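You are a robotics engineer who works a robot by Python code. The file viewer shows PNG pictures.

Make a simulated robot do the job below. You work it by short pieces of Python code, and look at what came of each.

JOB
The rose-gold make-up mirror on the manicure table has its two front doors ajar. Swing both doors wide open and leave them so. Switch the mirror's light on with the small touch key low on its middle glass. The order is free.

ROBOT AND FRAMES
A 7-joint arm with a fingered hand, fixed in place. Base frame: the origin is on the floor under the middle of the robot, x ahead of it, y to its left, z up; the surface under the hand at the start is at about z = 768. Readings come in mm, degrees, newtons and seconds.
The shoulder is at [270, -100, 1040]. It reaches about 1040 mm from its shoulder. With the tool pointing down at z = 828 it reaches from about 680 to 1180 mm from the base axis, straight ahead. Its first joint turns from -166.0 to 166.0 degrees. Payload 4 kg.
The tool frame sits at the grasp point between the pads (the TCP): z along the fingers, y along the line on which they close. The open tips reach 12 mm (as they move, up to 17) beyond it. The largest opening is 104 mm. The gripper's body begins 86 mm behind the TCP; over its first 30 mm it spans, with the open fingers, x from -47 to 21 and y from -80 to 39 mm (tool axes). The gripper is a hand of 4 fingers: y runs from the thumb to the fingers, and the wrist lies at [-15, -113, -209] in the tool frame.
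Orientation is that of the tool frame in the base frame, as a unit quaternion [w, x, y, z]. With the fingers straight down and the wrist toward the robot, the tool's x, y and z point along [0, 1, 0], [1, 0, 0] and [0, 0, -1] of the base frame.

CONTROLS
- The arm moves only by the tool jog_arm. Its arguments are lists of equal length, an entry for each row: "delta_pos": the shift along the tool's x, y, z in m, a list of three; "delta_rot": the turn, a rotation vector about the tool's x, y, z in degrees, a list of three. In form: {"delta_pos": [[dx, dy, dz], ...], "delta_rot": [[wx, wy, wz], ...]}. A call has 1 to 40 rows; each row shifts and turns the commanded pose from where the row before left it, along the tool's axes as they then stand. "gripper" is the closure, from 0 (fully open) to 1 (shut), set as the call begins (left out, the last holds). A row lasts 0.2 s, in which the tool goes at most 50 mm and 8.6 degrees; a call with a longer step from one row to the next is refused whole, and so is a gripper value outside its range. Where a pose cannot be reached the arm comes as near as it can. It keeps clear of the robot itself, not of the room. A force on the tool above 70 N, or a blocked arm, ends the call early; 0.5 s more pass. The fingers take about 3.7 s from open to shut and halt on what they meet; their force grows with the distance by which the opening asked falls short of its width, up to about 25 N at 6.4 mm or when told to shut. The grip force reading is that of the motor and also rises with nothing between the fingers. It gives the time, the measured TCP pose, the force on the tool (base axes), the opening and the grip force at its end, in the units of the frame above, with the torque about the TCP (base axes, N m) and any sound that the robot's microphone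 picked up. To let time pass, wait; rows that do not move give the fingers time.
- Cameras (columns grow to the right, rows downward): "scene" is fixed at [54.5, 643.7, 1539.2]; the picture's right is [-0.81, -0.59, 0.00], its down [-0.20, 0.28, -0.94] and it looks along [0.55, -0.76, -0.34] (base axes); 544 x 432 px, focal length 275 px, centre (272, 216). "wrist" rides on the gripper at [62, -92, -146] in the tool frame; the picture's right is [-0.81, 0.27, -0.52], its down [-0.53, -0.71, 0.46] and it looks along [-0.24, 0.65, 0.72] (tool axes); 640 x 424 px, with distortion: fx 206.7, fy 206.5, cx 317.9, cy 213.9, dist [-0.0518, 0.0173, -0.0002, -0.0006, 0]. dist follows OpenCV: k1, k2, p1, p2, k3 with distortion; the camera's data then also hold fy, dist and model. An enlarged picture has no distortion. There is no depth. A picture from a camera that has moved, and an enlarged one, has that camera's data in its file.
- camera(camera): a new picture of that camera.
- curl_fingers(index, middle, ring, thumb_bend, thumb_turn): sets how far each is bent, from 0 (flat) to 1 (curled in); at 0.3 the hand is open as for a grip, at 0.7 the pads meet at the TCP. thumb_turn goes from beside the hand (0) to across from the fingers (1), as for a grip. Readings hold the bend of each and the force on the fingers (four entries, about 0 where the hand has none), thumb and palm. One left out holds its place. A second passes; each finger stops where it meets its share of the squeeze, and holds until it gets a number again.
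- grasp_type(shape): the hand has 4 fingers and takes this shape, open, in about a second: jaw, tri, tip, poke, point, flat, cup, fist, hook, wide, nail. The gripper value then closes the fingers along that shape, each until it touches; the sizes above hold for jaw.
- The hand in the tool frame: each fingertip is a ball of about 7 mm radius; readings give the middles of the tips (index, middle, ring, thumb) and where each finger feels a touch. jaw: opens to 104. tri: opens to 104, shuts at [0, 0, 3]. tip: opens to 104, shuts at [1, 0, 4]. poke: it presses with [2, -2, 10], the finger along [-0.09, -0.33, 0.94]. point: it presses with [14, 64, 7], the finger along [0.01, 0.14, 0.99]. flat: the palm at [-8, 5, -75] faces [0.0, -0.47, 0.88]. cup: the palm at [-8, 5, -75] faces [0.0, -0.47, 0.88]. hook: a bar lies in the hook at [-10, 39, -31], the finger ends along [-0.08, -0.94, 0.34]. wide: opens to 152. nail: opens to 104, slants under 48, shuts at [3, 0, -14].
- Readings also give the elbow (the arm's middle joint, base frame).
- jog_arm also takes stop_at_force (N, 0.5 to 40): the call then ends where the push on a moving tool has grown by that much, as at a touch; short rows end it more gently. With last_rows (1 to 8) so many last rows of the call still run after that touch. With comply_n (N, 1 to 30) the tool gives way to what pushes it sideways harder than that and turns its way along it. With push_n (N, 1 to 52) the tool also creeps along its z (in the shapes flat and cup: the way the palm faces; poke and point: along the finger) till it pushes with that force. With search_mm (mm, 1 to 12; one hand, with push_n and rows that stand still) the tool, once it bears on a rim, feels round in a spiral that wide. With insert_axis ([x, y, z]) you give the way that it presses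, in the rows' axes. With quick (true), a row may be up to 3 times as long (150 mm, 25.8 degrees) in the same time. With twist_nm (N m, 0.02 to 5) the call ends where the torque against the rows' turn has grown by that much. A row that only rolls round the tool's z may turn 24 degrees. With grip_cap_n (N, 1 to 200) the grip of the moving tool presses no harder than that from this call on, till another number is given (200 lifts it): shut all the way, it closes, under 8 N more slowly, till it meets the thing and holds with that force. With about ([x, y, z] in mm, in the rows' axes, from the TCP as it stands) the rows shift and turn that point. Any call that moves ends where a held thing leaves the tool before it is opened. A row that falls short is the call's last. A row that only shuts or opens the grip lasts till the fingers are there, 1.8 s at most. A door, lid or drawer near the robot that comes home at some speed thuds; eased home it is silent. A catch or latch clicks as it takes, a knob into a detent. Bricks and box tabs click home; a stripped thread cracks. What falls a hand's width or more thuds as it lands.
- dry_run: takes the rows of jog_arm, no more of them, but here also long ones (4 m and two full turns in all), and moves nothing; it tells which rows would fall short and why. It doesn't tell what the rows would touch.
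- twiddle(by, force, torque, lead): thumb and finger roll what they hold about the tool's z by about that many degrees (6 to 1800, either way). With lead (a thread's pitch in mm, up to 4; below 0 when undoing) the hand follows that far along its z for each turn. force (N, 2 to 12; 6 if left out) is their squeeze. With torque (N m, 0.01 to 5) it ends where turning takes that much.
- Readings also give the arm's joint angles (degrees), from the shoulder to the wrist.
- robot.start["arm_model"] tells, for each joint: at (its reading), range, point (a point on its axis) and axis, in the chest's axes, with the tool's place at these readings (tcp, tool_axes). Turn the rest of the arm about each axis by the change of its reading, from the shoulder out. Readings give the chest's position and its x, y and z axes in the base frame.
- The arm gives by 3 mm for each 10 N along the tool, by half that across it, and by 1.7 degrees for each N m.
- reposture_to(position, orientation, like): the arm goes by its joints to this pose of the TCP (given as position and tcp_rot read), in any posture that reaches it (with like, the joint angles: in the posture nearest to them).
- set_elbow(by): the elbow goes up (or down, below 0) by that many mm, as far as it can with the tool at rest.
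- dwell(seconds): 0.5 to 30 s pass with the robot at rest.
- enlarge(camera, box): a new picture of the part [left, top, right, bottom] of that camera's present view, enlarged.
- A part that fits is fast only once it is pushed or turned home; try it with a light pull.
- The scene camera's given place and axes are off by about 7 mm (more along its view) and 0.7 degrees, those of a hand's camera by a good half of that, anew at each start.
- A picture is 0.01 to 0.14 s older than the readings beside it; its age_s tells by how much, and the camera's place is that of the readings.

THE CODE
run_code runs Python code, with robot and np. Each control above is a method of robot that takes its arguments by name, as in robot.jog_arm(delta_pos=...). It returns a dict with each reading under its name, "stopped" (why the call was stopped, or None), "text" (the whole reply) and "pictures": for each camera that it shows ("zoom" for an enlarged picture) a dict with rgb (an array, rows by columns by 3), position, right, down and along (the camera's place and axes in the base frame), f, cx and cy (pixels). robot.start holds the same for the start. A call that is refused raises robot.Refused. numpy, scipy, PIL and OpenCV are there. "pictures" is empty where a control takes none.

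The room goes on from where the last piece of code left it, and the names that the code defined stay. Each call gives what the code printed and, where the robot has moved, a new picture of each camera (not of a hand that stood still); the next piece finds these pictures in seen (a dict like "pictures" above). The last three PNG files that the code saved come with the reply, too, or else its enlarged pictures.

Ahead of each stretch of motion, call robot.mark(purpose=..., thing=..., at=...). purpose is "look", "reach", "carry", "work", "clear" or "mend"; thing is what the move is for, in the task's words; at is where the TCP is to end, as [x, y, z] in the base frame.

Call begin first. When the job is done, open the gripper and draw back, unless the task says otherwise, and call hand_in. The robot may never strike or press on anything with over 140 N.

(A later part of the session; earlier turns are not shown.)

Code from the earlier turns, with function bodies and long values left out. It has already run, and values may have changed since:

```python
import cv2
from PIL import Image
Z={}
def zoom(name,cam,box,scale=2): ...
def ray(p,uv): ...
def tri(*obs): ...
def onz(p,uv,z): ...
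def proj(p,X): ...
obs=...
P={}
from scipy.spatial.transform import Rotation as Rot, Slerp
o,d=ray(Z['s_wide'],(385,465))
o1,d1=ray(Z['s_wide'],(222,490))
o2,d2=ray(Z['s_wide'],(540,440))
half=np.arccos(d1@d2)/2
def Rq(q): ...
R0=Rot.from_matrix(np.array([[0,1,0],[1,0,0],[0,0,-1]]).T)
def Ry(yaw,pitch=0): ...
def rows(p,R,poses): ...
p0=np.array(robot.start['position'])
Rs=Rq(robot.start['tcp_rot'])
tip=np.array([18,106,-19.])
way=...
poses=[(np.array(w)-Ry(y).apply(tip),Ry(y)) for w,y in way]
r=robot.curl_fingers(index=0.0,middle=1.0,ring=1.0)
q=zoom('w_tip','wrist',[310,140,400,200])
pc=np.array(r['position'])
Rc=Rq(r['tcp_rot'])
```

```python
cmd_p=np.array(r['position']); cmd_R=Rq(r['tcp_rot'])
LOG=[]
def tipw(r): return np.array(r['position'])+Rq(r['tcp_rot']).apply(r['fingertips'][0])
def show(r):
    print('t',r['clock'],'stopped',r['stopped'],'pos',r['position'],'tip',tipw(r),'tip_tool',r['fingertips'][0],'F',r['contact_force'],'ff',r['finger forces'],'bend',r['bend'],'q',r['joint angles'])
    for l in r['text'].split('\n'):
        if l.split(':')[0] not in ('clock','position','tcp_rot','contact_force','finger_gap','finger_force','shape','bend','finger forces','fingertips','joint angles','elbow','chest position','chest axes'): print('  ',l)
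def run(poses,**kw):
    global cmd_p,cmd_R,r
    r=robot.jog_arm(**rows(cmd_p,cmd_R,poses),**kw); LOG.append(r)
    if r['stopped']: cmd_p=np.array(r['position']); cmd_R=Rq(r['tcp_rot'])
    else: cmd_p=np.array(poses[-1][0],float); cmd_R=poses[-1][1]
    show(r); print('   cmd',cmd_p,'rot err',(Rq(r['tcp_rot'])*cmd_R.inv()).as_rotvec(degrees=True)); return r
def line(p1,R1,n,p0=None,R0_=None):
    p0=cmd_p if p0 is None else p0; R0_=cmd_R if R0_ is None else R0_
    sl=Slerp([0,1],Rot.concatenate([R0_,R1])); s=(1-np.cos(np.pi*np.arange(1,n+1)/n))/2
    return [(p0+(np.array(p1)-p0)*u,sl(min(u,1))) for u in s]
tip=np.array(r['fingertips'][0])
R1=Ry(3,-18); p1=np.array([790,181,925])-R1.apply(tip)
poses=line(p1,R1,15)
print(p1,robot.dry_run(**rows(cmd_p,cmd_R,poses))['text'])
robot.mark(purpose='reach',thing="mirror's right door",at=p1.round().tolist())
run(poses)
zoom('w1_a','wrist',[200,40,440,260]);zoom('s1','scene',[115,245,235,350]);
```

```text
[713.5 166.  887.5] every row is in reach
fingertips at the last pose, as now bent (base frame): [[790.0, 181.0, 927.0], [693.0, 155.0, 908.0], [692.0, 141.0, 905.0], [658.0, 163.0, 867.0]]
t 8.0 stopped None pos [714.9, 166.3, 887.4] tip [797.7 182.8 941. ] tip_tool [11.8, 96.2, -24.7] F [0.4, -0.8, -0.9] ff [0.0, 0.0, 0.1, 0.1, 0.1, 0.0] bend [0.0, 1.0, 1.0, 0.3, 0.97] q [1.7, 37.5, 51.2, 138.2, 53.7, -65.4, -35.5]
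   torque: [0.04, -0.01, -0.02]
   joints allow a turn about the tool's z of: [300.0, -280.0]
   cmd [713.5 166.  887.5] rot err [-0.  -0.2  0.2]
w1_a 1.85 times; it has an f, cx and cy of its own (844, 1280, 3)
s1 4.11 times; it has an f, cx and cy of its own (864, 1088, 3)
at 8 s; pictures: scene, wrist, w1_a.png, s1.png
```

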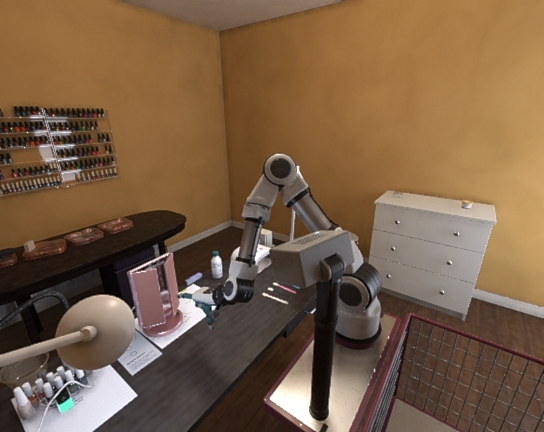

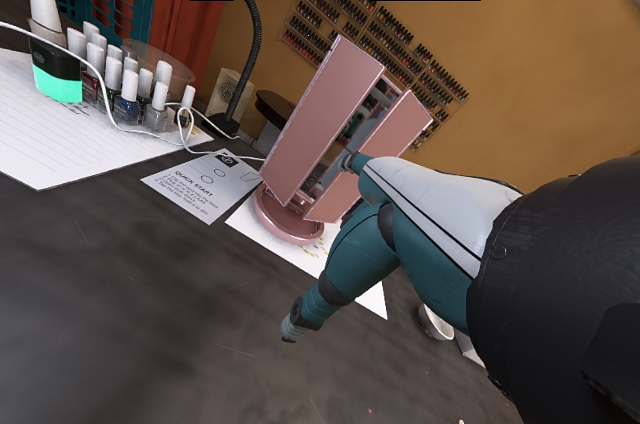

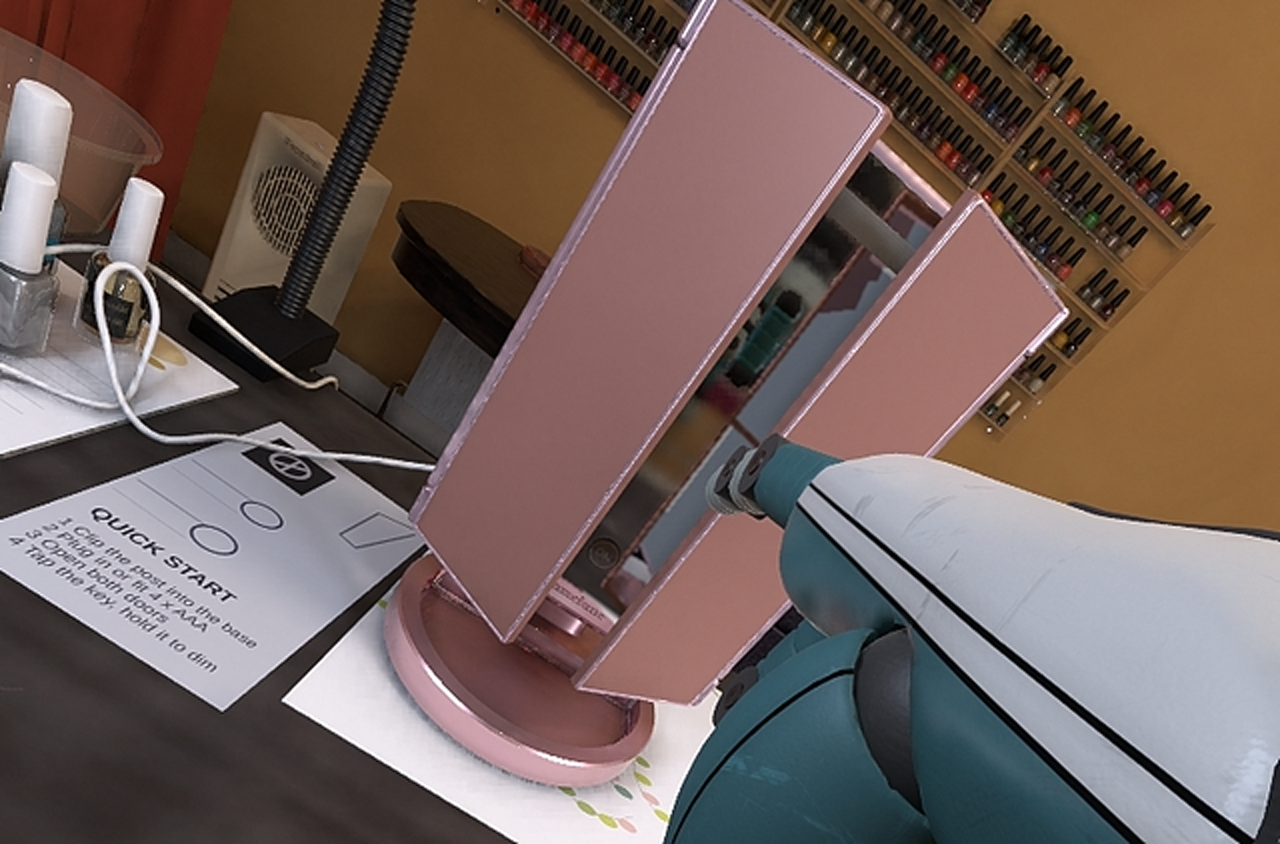

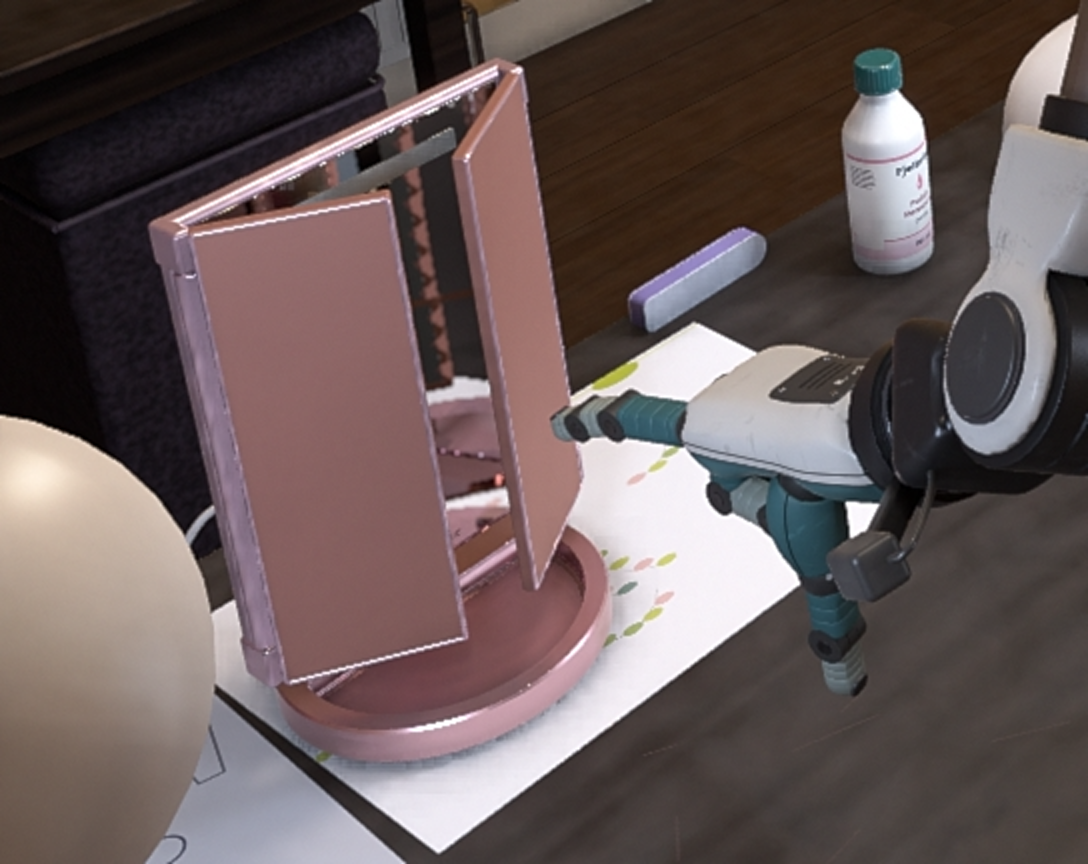

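```python
zoom('w1_top','wrist',[310,25,445,135]);zoom('w1_bot','wrist',[245,145,365,250]);zoom('s1_tip','scene',[160,275,225,340]);
r1=r
print(proj('s1_tip',np.array(r['position'])+Rq(r['tcp_rot']).apply(r['fingertips'])))
print(proj('w1_bot',np.array(r['position'])+Rq(r['tcp_rot']).apply(r['fingertips'])))
for k in P: print(k,proj('w1_top',P[k]),proj('w1_bot',P[k]))
```

```text
w1_top 3.61 times; it has an f, cx and cy of its own (844, 1280, 3)
w1_bot 3.98 times; it has an f, cx and cy of its own (844, 1280, 3)
s1_tip 6.65 times; it has an f, cx and cy of its own (864, 1088, 3)
[[342.8 308.6]
 [697.2 410.3]
 [752.2 371.7]
 [784.1 713.2]]
[[ 962.1  180.3]
 [1175.4  784. ]
 [1353.8  886. ]
 [ 546.7 1467.2]]
Lft [[718.  330.8]] [[1325.1 -644.8]]
Lht [[392.8 107.5]] [[ 966.3 -891.1]]
Lfb [[ -33.7 1369.8]] [[495.8 501.3]]
Lhb [[-211.2 1146.1]] [[300.  254.5]]
Rft [[902.1 505.1]] [[1528.2 -452.5]]
Rht [[1057.3  717. ]] [[1699.3 -218.8]]
Rfb [[ 109.1 1460.7]] [[653.4 601.6]]
Rhb [[ 329.  1491.1]] [[896.  635.2]]
FL [[376.   88.3]] [[ 947.8 -912.3]]
FR [[1065.9  725.2]] [[1708.9 -209.7]]
FLb [[371.3 107.6]] [[ 942.6 -891. ]]
FRb [[1040.4  713. ]] [[1680.7 -223.1]]
paper [[-464.6 1490.3]] [[ 20.6 634.2]]
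at 8 s; pictures: w1_top.png, w1_bot.png, s1_tip.png
```

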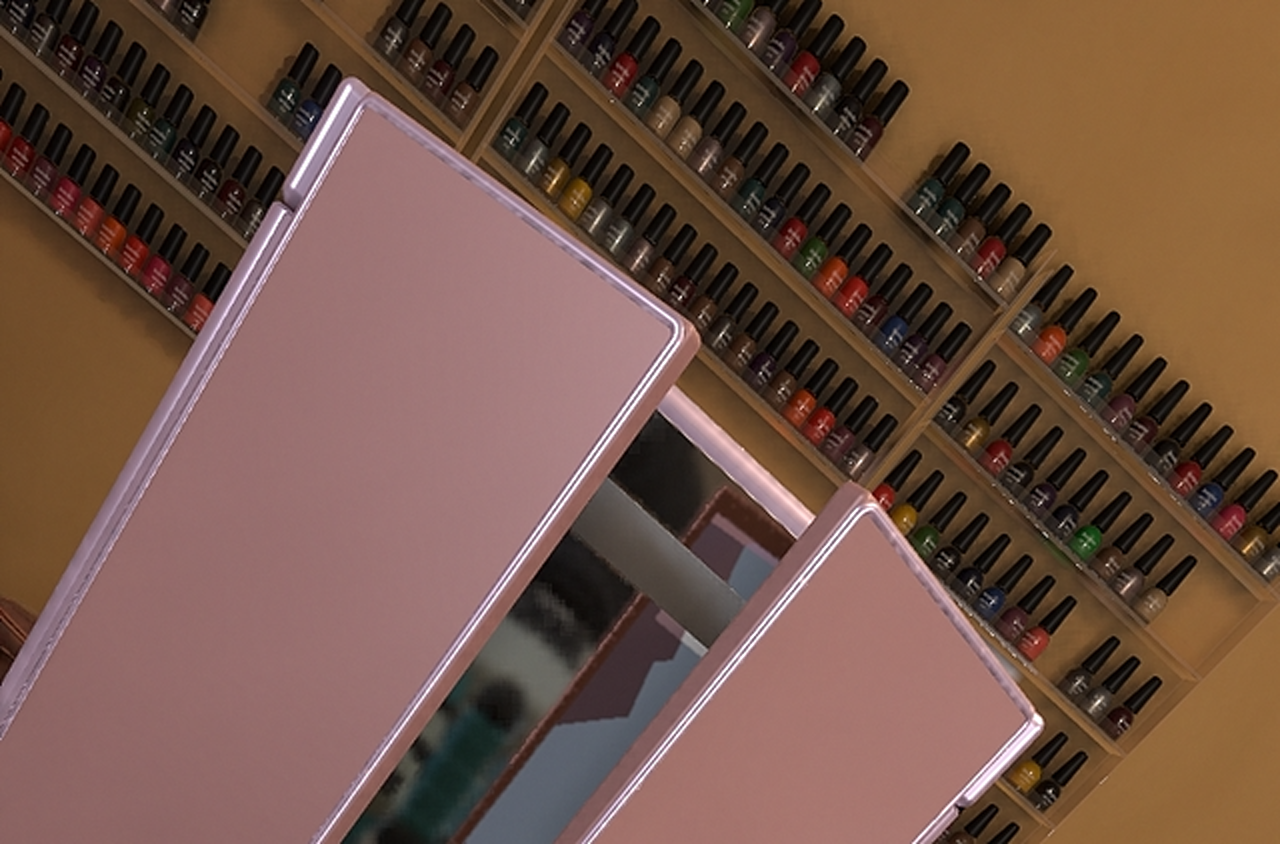

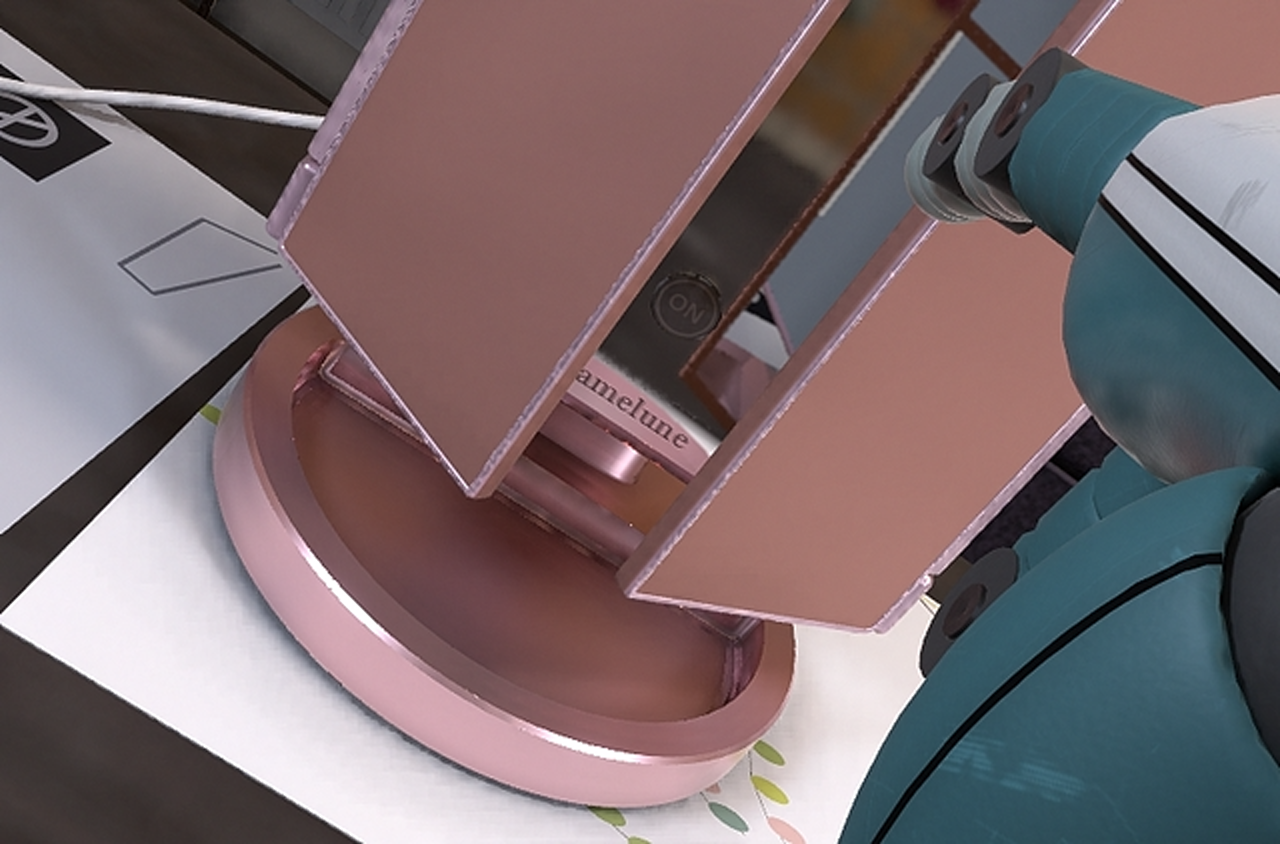

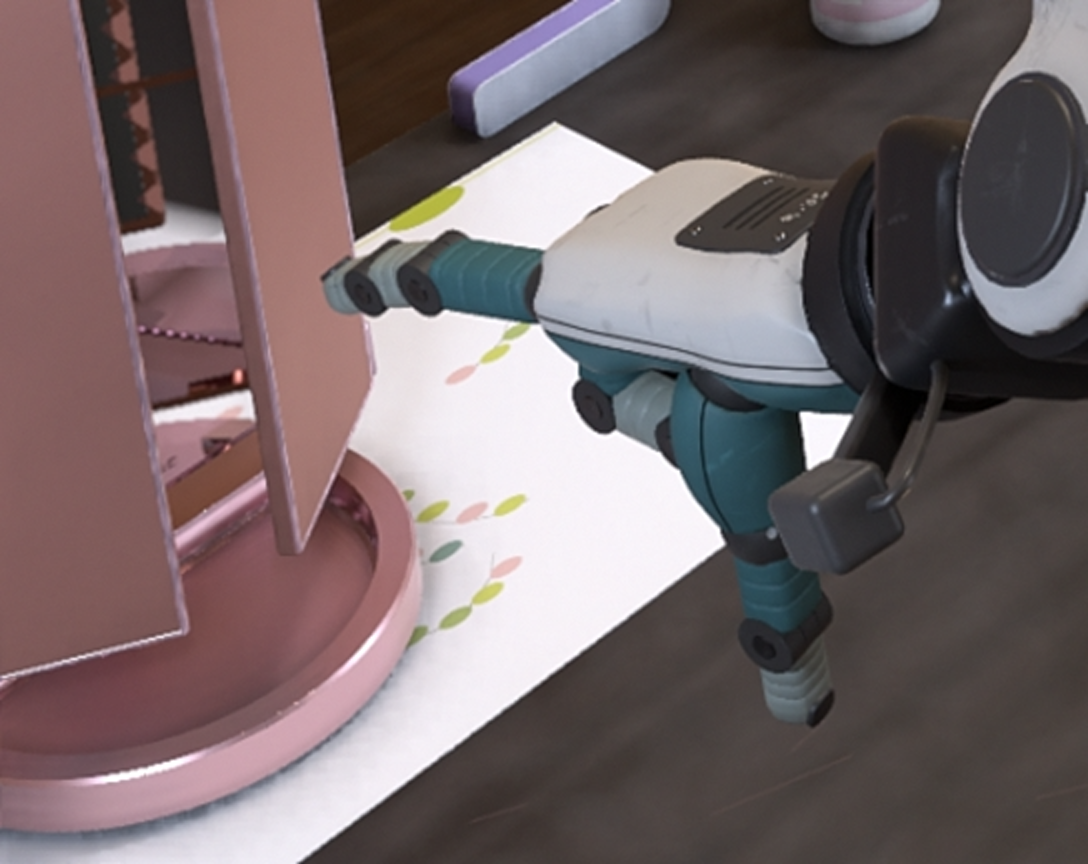

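```python
from scipy.optimize import least_squares
OBS={k:list(v) for k,v in obs.items()}
for k,o in {'Lft':('w1_top',(679,323)),'Lht':('w1_top',(366,100)),'Rft':('w1_top',(869,503)),'Rht':('w1_top',(1031,716)),'FL':('w1_top',(352,84)),
 'Lfb':('w1_bot',(473,493)),'Lhb':('w1_bot',(282,245)),'Rfb':('w1_bot',(632,594)),'Rhb':('w1_bot',(875,629)),'paper':('w1_bot',(-4,620))}.items(): OBS[k].append(o)
OBS['c1']=[('w_card',(611,737)),('w1_a',(223,711)),('s_wide',(650,550))]
OBS['c2']=[('w_card',(884,109)),('w1_a',(281,421))]
OBS['c3']=[('w_card',(891,292)),('w1_bot',(38,181))]
OBS['c4']=[('w_card',(134,455)),('s_wide',(529,637))]
OBS['Lfbi']=[('w_bot',(441,497)),('w1_bot',(492,493))]
OBS['Lfti']=[('w_top',(432,428)),('w1_top',(701,337))]
OBS['Rfti']=[('s_top',(664,318)),('w1_top',(846,481))]
OBS['Rfbi']=[('s_bot',(709,417)),('w1_bot',(616,574))]
ft=np.array(r1['position'])+Rq(r1['tcp_rot']).apply(r1['fingertips'])
KNOWN=[(ft[0],'s1_tip',(345,288),1.2),(ft[3],'s1_tip',(799,697),1.5),(ft[0],'w1_bot',(955,170),0.8)]
TABLE=['paper','c1','c2','c3','c4']
def corr(name,c):
    p=dict(Z[name]); k=c[:6] if name[0]=='s' else c[6:12]
    B=np.stack([p['right'],p['down'],p['along']],1)
    p['position']=np.array(p['position'])+B@k[:3]
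    B=B@Rot.from_rotvec(k[3:],degrees=True).as_matrix()
    p['right'],p['down'],p['along']=B.T; return p
def ba():
    keys=list(OBS); x0=np.concatenate([np.zeros(12)]+[tri(*OBS[k])[0] for k in keys])
    def res(x):
        c=x[:12];X=x[12:].reshape(-1,3);out=[c/np.array([5,5,8,.5,.5,.5,2.5,2.5,3.5,.3,.3,.3])]
        C={n:corr(n,c) for n in {o[0] for k in keys for o in OBS[k]}|{k[1] for k in KNOWN}}
        for k,Xk in zip(keys,X):
            for n,uv in OBS[k]:
                p=C[n];dep=(Xk-p['position'])@p['along'];out.append((proj(p,Xk)[0]-uv)*dep/p['f']/0.8)
            if k in TABLE: out.append([(Xk[2]-768.5)/4])
        for Xk,n,uv,s in KNOWN:
            p=C[n];dep=(Xk-p['position'])@p['along'];out.append((proj(p,Xk)[0]-uv)*dep/p['f']/s)
        return np.concatenate(out)
    s=least_squares(res,x0,loss='soft_l1'); print('rms',np.sqrt(np.mean(s.fun**2)).round(2),'cal',np.round(s.x[:12],2).tolist(),'known res',s.fun[-2*len(KNOWN):])
    return s.x[:12],dict(zip(keys,s.x[12:].reshape(-1,3)))
CAL,P=ba()
for k in P: print(k,P[k])
for a,b in [('Lft','Lht'),('Lfb','Lhb'),('Rft','Rht'),('Rfb','Rhb'),('FL','FR'),('FLb','FRb'),('Lhb','Rhb'),('Lht','Rht'),('Lft','Lfb'),('Rft','Rfb'),('Lft','Rft'),('Lfti','Rfti'),('Lfbi','Rfbi')]:
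    d=P[a]-P[b];print(a,b,d,np.linalg.norm(d).round(1),np.degrees(np.arctan2(d[1],d[0])).round(1))
o,d=ray(corr('w1_bot',CAL),(686,307))
for x in (908,912,916,920): print(o+d*(x-o[0])/d[0])
```

```text
rms 0.44 cal [0.22, 1.02, 3.55, -0.43, -0.0, 0.38, 1.85, 3.12, 0.28, 0.59, -0.3, 0.51] known res [ 0.6 -0.2 -1.1 -1.5 -0.3  0.4]
Lft [ 863.   208.3 1041.1]
Lht [ 902.4  270.2 1040.6]
Lfb [862.3 207.7 813.6]
Lhb [901.8 270.3 813.5]
Rft [ 864.8  169.  1041. ]
Rht [ 910.3  110.9 1040.6]
Rfb [864.6 169.1 813. ]
Rhb [910.1 109.9 813.7]
FL [ 906.   274.3 1041.4]
FR [ 915.3  107.1 1041. ]
FLb [ 923.7  276.3 1041.6]
FRb [ 931.7  107.  1041.9]
paper [807.1 265.8 769.5]
c1 [787.4 277.8 769.7]
c2 [991.4 376.3 769.4]
c3 [938.6 332.7 769.1]
c4 [791.  382.8 769.3]
Lfbi [867.4 204.4 812.9]
Lfti [ 867.5  204.5 1042.3]
Rfti [ 869.9  172.3 1041.8]
Rfbi [869.1 173.1 813. ]
Lft Lht [-39.3 -61.9   0.6] 73.3 -122.4
Lfb Lhb [-39.5 -62.6   0.1] 74.0 -122.3
Rft Rht [-45.5  58.1   0.4] 73.8 128.1
Rfb Rhb [-45.5  59.2  -0.7] 74.6 127.6
FL FR [ -9.3 167.2   0.4] 167.5 93.2
FLb FRb [ -8.  169.3  -0.3] 169.5 92.7
Lhb Rhb [ -8.2 160.4  -0.2] 160.6 92.9
Lht Rht [ -7.9 159.2  -0. ] 159.4 92.8
Lft Lfb [  0.7   0.5 227.6] 227.6 38.0
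Rft Rfb [  0.2  -0.1 227.9] 227.9 -18.4
Lft Rft [-1.7 39.3  0.2] 39.3 92.5
Lfti Rfti [-2.4 32.2  0.5] 32.3 94.3
Lfbi Rfbi [-1.7 31.3 -0.2] 31.3 93.1
[908.  192.1 854.4]
[912.  191.8 852.7]
[916.  191.4 850.9]
[920.  191.1 849.2]
at 8 s; pictures: none, as the robot has not moved
```

```python
ang=np.radians(92.8); U=np.array([np.cos(ang),np.sin(ang),0]); N=np.array([-np.sin(ang),np.cos(ang),0])
HR=np.array([916.3,108.7,0]); HL=np.array([908.3,272.2,0]); L=79
def W(side,a,b,z): return (HR+a*U if side=='R' else HL-a*U)+b*N+[0,0,z]
def Tab(th,ins=16):
    t=np.radians(th);c,s=np.cos(t),np.sin(t)
    if th<=90: return L*c+3.5*s+8, L*s-3.5*c-ins
    return (L-ins)*c+11.5*s,(L-ins)*s-11.5*c
tip=np.array([11.8,96.2,-24.7])
ZD=905
Rd=Ry(0,-18)
a,b=Tab(35); t_in=W('R',80.5,b,ZD); print(t_in,a,b)
poses=line(t_in-Rd.apply(tip),Rd,8)
print([ (p+R.apply(tip)).round(1).tolist() for p,R in poses])
robot.mark(purpose='reach',thing="mirror's right door",at=poses[-1][0].round().tolist())
run(poses)
if not r['stopped'] and r['finger forces'][0]<0.5:
    pts=[W('R',77,b,ZD)]+[W('R',*Tab(th),ZD) for th in np.arange(35,76,3.3)]
    poses=[(t-Rd.apply(tip),Rd) for t in pts]
    robot.mark(purpose='work',thing="mirror's right door",at=poses[-1][0].round().tolist())
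    run(poses,stop_at_force=3)
def overlay(name,pts):
    im=Z[name]['rgb'].copy()
    for uv in proj(corr(name,CAL),np.array(pts)): cv2.circle(im,(int(round(uv[0])),int(round(uv[1]))),4,(0,255,0),1)
    Image.fromarray(im).save(name+'.png')
REF=[P[k] for k in ('FL','FR','FLb','FRb','Lft','Lfb','Lhb','Rhb','paper')]
zoom('s2','scene',[115,245,235,350]);overlay('s2',REF);zoom('w2','wrist',[130,0,450,260]);overlay('w2',REF)
```

```text
[886.  187.8 905. ] 74.72052902605901 26.445506316721165
[[800.0, 182.4, 939.4], [809.7, 183.0, 935.5], [824.2, 183.9, 929.7], [841.3, 185.0, 922.9], [858.4, 186.1, 916.0], [872.9, 187.0, 910.2], [882.6, 187.6, 906.4], [886.0, 187.8, 905.0]]
t 10.1 stopped None pos [803.3, 176.4, 853.6] tip [887.2 188.3 906.8] tip_tool [11.8, 96.2, -24.7] F [0.4, 0.3, 0.6] ff [0.0, 0.0, 0.0, 0.0, 0.0, 0.0] bend [0.0, 1.0, 1.0, 0.3, 0.97] q [0.5, 46.2, 45.3, 124.8, 51.0, -62.5, -41.1]
   torque: [-0.01, -0.01, -0.01]
   joints allow a turn about the tool's z of: [310.0, -260.0]
   cmd [802.1 176.  851.8] rot err [0.1 0.  0.1]
t 13.4 stopped None pos [773.6, 127.2, 852.3] tip [858.3 138.  906.3] tip_tool [10.5, 97.3, -25.2] F [-0.6, 0.6, 0.1] ff [0.4, 0.0, 0.0, 0.1, 0.0, 0.0] bend [0.0, 1.0, 1.0, 0.3, 0.97] q [5.6, 43.2, 45.5, 133.6, 46.1, -63.5, -35.8]
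   torque: [-0.03, 0.01, 0.08]
   touch: [[3.3, 85.6, -37.4], -, -, -]
   joints allow a turn about the tool's z of: [310.0, -270.0]
   cmd [771.7 126.3 851.8] rot err [0.  0.  0.3]
s2 4.11 times; it has an f, cx and cy of its own (864, 1088, 3)
w2 1.56 times; it has an f, cx and cy of its own (844, 1280, 3)
at 14 s; pictures: scene, wrist, s2.png, w2.png
```

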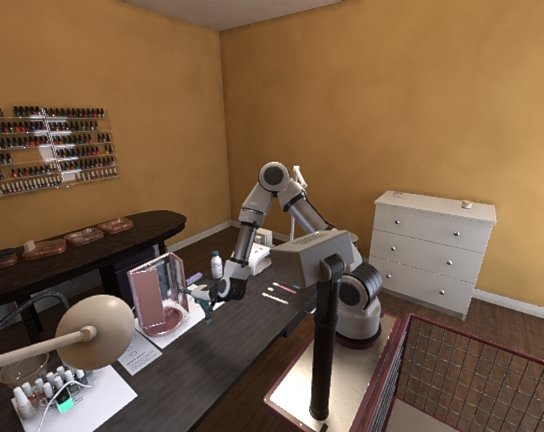

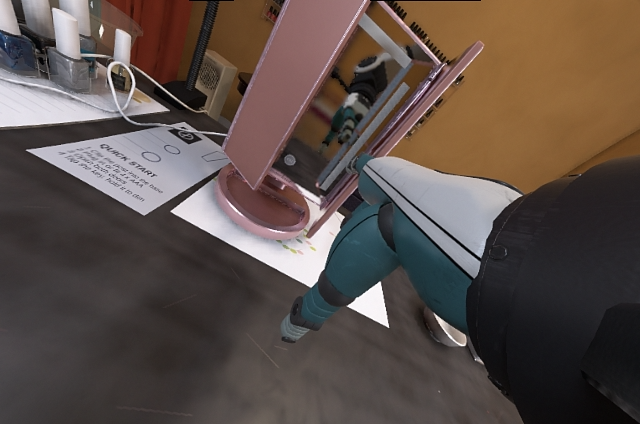

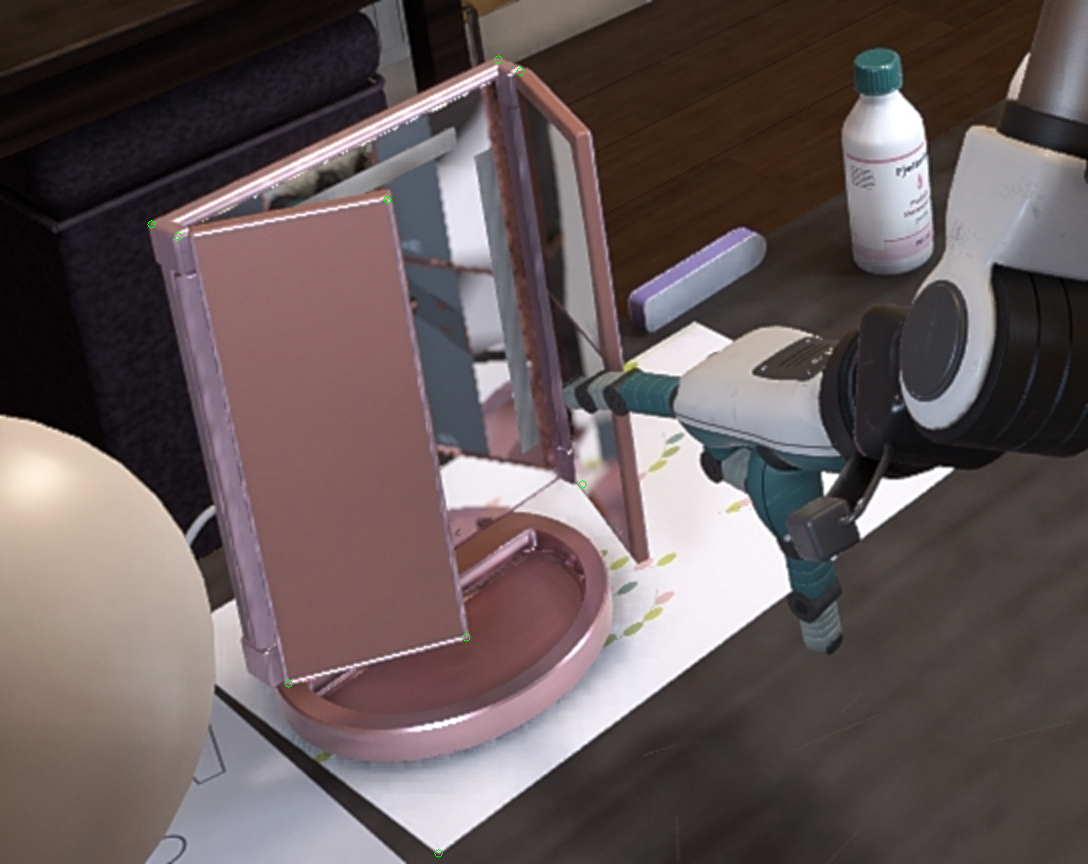

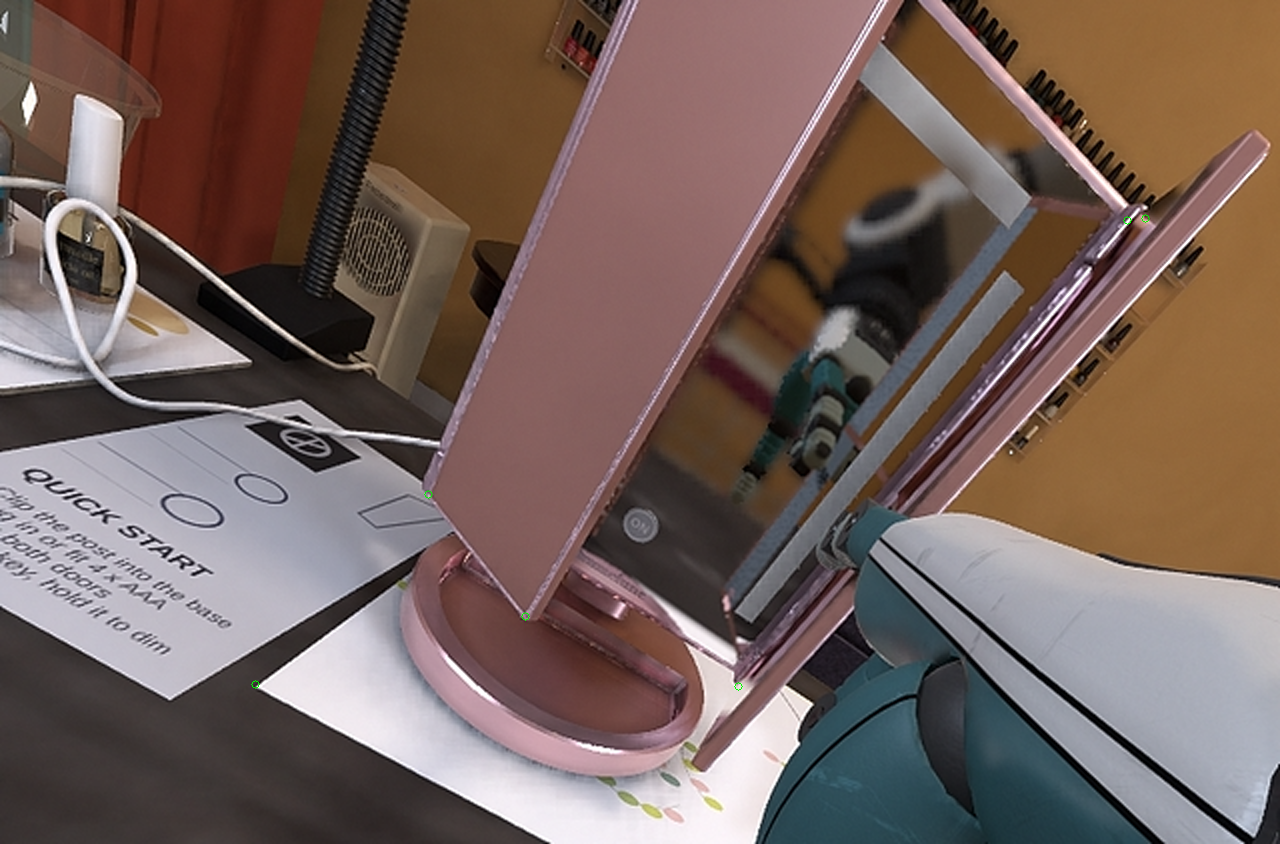

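```python
zoom('w2_key','wrist',[265,140,315,185],1)
pts=[W('R',*Tab(th),ZD) for th in np.arange(78.5,143,4)]
poses=[(t-Rd.apply(tip),Rd) for t in pts]
robot.mark(purpose='work',thing="mirror's right door",at=poses[-1][0].round().tolist())
run(poses,stop_at_force=1.8)
def edge(side,th,z):
    t=np.radians(th); return W(side,L*np.cos(t),L*np.sin(t),z)
ARC=[edge('R',th,z) for th in (120,130,140,150,160,170,180) for z in (1042,)]
zoom('s3','scene',[115,240,235,350]);overlay('s3',REF+ARC);zoom('w3','wrist',[130,0,470,260]);overlay('w3',REF+ARC)
```

```text
w2_key 9.25 times; it has an f, cx and cy of its own (422, 640, 3)
t 17.7 stopped None pos [787.4, 50.4, 852.2] tip [870.4  62.7 903.8] tip_tool [12.0, 94.9, -23.4] F [-0.6, 0.7, -0.2] ff [0.3, 0.0, 0.0, 0.1, 0.0, 0.0] bend [0.02, 1.0, 1.0, 0.3, 0.97] q [15.3, 40.8, 43.2, 137.1, 36.3, -58.4, -33.9]
   torque: [0.02, 0.02, 0.03]
   touch: [[8.9, 102.9, -22.1], -, -, -]
   joints allow a turn about the tool's z of: [320.0, -260.0]
   cmd [787.1  51.7 851.8] rot err [0.  0.  0.3]
s3 3.93 times; it has an f, cx and cy of its own (864, 1088, 3)
w3 1.56 times; it has an f, cx and cy of its own (844, 1280, 3)
at 18 s; pictures: scene, wrist, w2_key.png, s3.png, w3.png
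```

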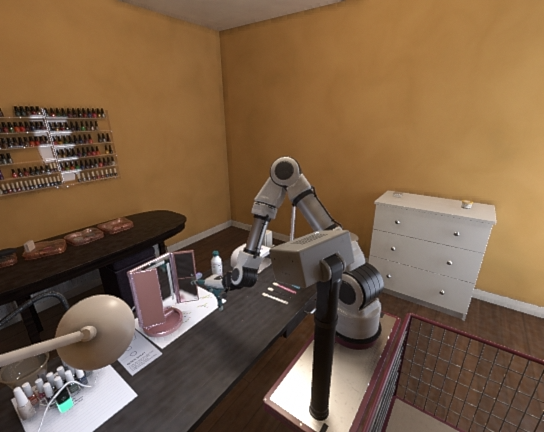

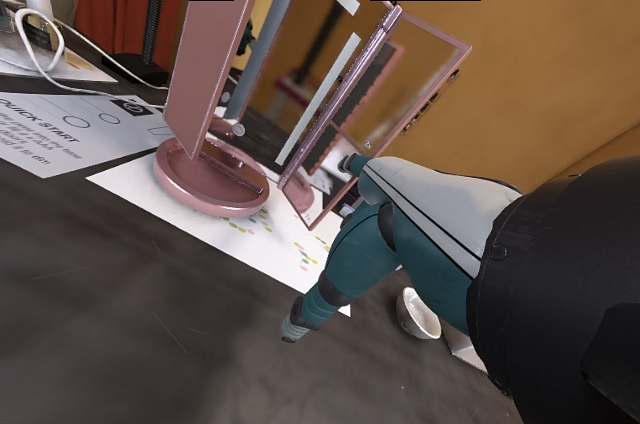

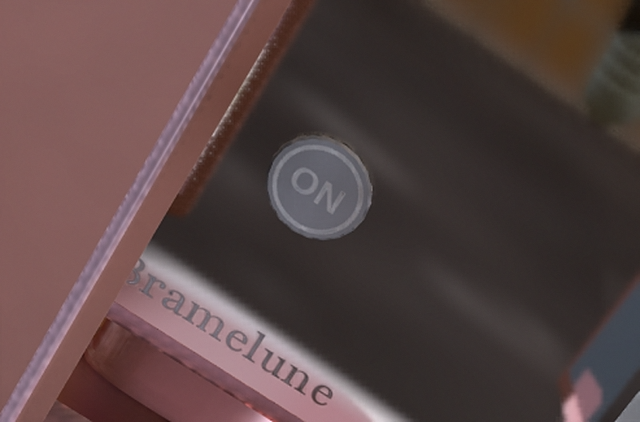

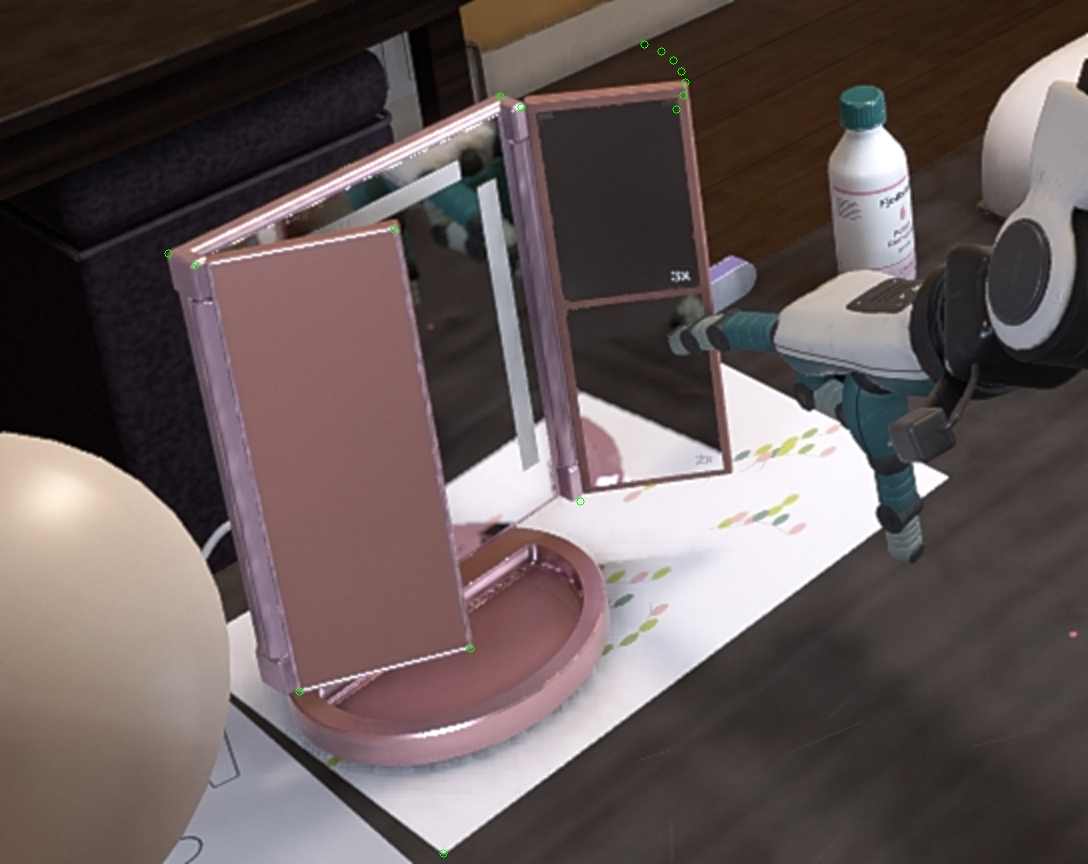

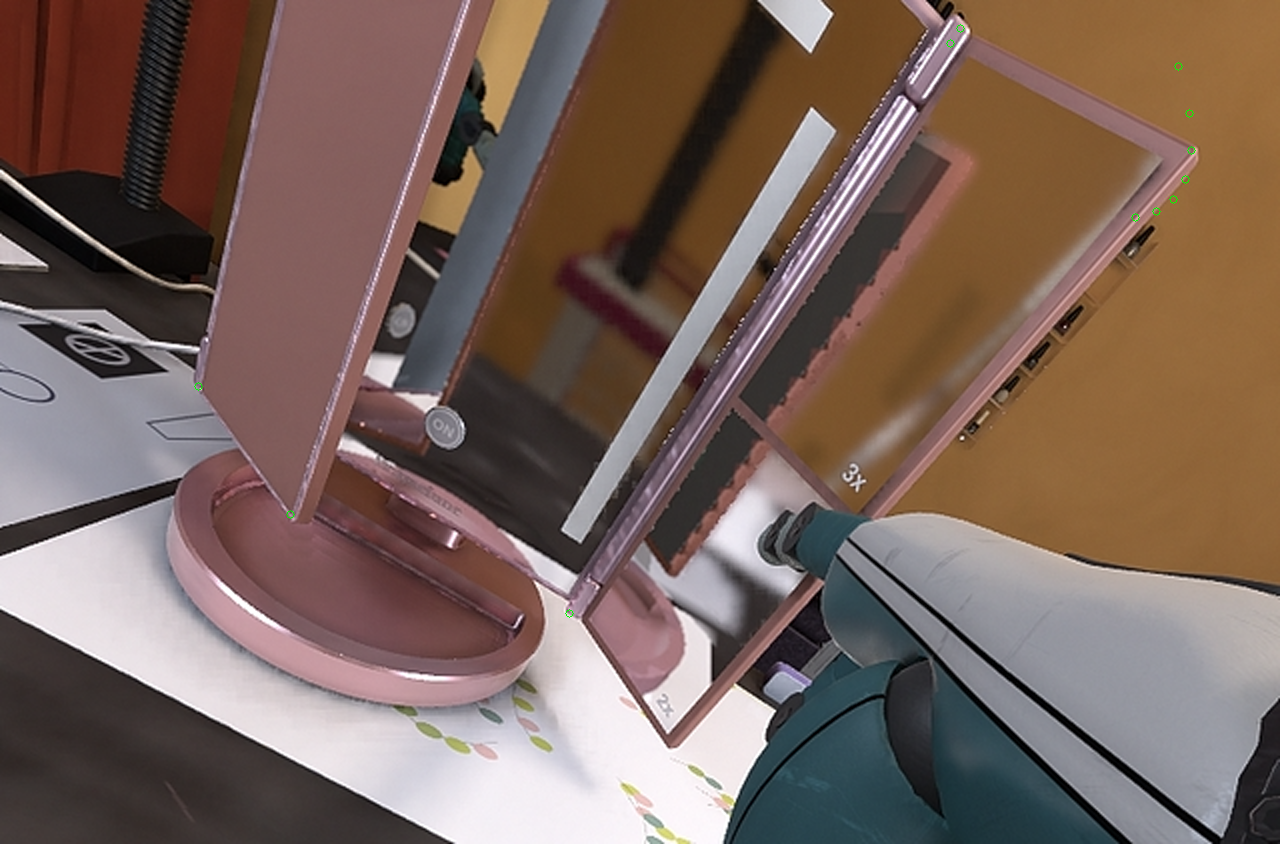

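```python
zoom('w3_key','wrist',[220,112,260,148],1)
pts=[W('R',*Tab(th),ZD) for th in np.arange(146,168,3.5)]
poses=[(t-Rd.apply(tip),Rd) for t in pts]
robot.mark(purpose='work',thing="mirror's right door",at=poses[-1][0].round().tolist())
run(poses,stop_at_force=1.5)
zoom('s4','scene',[115,240,235,350]);overlay('s4',REF+ARC);zoom('w4','wrist',[100,0,470,260]);overlay('w4',REF+ARC)
```

```text
w3_key 11.24 times; it has an f, cx and cy of its own (422, 640, 3)
t 19.7 stopped None pos [809.6, 37.1, 852.3] tip [894.2  54.4 908.8] tip_tool [17.2, 97.9, -27.6] F [-0.4, -0.6, 0.1] ff [0.0, 0.0, 0.1, 0.0, 0.1, 0.0] bend [0.0, 1.0, 1.0, 0.3, 0.97] q [17.8, 41.4, 42.6, 134.5, 34.5, -55.4, -35.7]
   torque: [0.01, -0.02, 0.0]
   joints allow a turn about the tool's z of: [320.0, -260.0]
   cmd [810.   36.9 851.8] rot err [0.1 0.  0.1]
s4 3.93 times; it has an f, cx and cy of its own (864, 1088, 3)
w4 1.56 times; it has an f, cx and cy of its own (844, 1280, 3)
at 20 s; pictures: scene, wrist, w3_key.png, s4.png, w4.png
```

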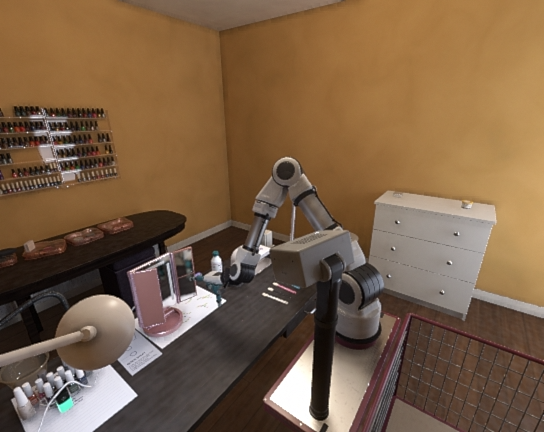

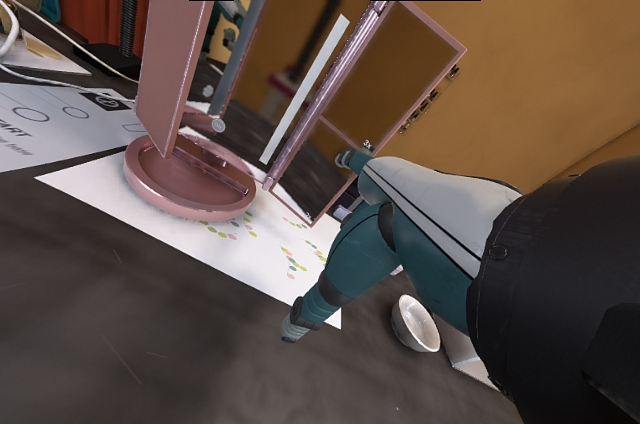

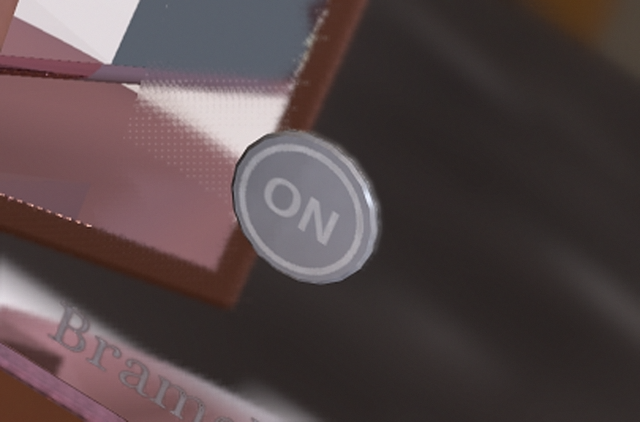

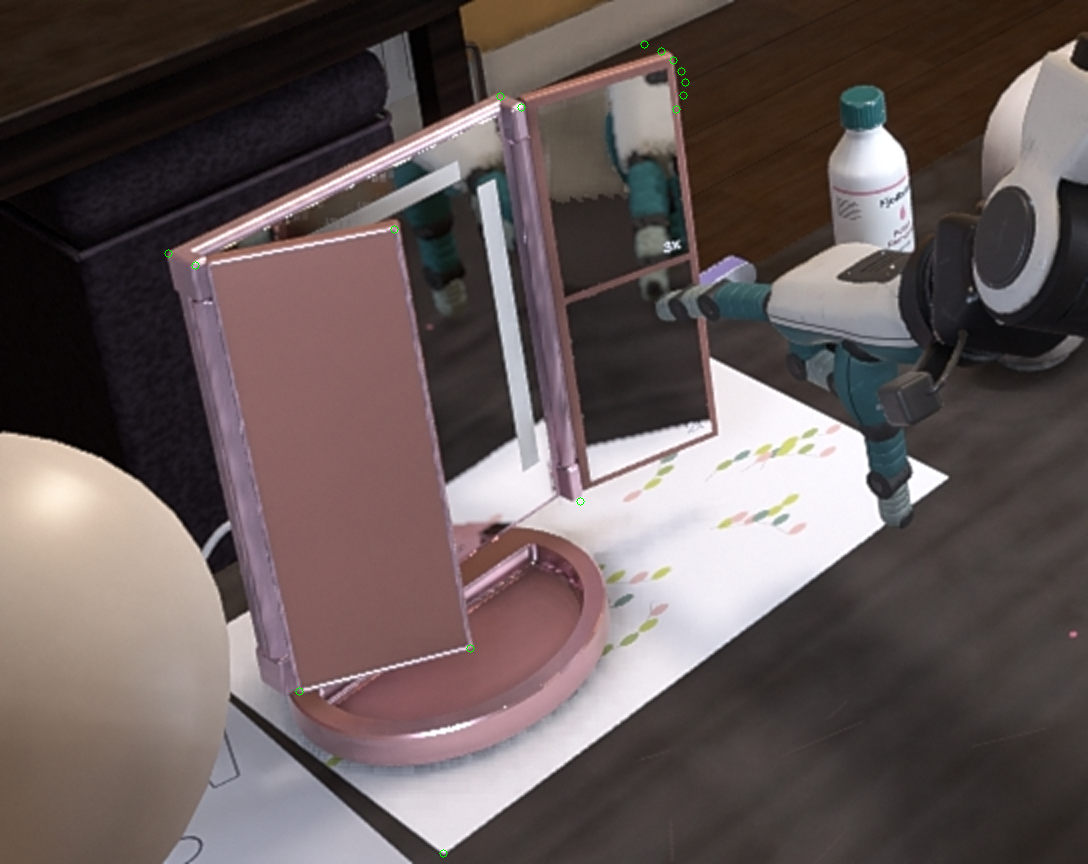

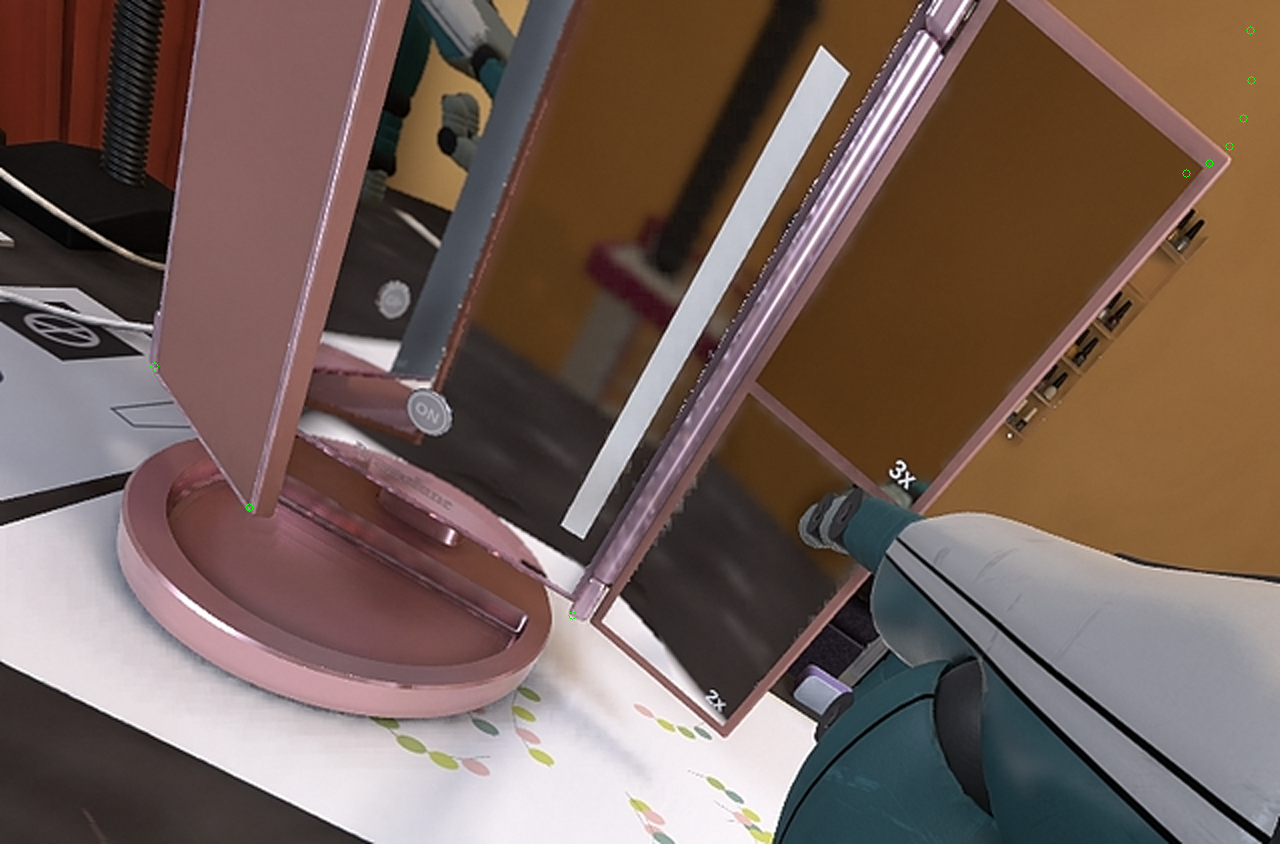

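```python
KEY,e=tri((corr('w1_bot',CAL),(686,307)),(corr('w2_key',CAL),(319,189)),(corr('w3_key',CAL),(303,209)),(corr('w4',CAL),(428,412)));print('key',KEY,e)
c2=np.array([(85,362),(130,400),(200,408),(270,415),(330,433),(390,438),(440,442)],float)
s=np.linspace(0,len(c2)-1,300);c2=np.stack([np.interp(s,range(len(c2)),c2[:,i]) for i in (0,1)],1)
A=corr('w_card',CAL);B=corr('w2',CAL)
for uv in [(560,198),(640,190),(720,176),(800,176),(900,186),(990,191)]:
    best=min((tri((A,uv),(B,tuple(q))) for q in c2),key=lambda t:t[1][0]);print(uv,best)
def TabL(th,psi=17,ins=16):
    t=np.radians(th);c,s=np.cos(t),np.sin(t);p=np.radians(psi)
    if th<=90-psi: return L*c+3.5*s-ins*np.sin(p)+8*np.cos(p), L*s-3.5*c-ins*np.cos(p)-8*np.sin(p)
    return (L-ins)*c+11.5*s,(L-ins)*s-11.5*c
RL=Ry(20,-18)
tip=np.array([12.5,96.5,-25.0])
t0=cmd_p+cmd_R.apply(tip); a,b=TabL(35); t3=W('L',a+10,b,ZD)
def bez(P0,P1,P2,P3,u): return (1-u)**3*np.array(P0)+3*u*(1-u)**2*np.array(P1)+3*u*u*(1-u)*np.array(P2)+u**3*np.array(P3)
def curve(t0,c1,c2,t3,R1,n,tip):
    sl=Slerp([0,1],Rot.concatenate([cmd_R,R1])); s=np.clip((1-np.cos(np.pi*np.arange(1,n+1)/n))/2,0,1)
    return [(bez(t0,c1,c2,t3,u)-sl(u).apply(tip),sl(u)) for u in s]
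posesA=curve(t0,t0+[-25,15,0],t3+[-2,-60,0],t3,RL,10,tip)
print([(p+R.apply(tip)).round(1).tolist() for p,R in posesA])
posesB=[(W('L',a+5,b,ZD)-RL.apply(tip),RL)]+[(W('L',*TabL(th),ZD)-RL.apply(tip),RL) for th in np.arange(35,168,4)]
print(len(posesB),posesB[-1][0],posesB[-1][0]+RL.apply([62,-92,-146]))
print(robot.dry_run(**rows(cmd_p,cmd_R,posesA+posesB[::3]))['text'])
```

```text
key [918.9 190.6 849.5] [0.6, 0.7, 0.4, 0.5]
(560, 198) (array([908.7, 392.9, 769.1]), [0.1, 0.1])
(640, 190) (array([923.9, 386. , 769. ]), [0.1, 0.1])
(720, 176) (array([943.9, 382.6, 765.6]), [0.1, 0.1])
(800, 176) (array([953.6, 368.7, 771.5]), [0.0, 0.0])
(900, 186) (array([969.7, 354.5, 770.7]), [0.0, 0.0])
(990, 191) (array([981.5, 338.5, 775.4]), [0.0, 0.0])
[[892.3, 50.6, 905.4], [887.9, 55.1, 905.4], [883.3, 64.8, 905.3], [880.6, 81.2, 905.3], [880.6, 103.5, 905.2], [882.5, 129.1, 905.1], [884.8, 153.9, 905.0], [886.5, 174.1, 905.0], [887.2, 187.0, 905.0], [887.4, 191.4, 905.0]]
35 [805.4 289.2 851.4] [659.6 302.1 961.8]
every row is in reach
fingertips at the last pose, as now bent (base frame): [[875.0, 333.0, 908.0], [782.0, 269.0, 905.0], [783.0, 254.0, 909.0], [749.0, 268.0, 831.0]]
at 20 s; pictures: scene, wrist
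```

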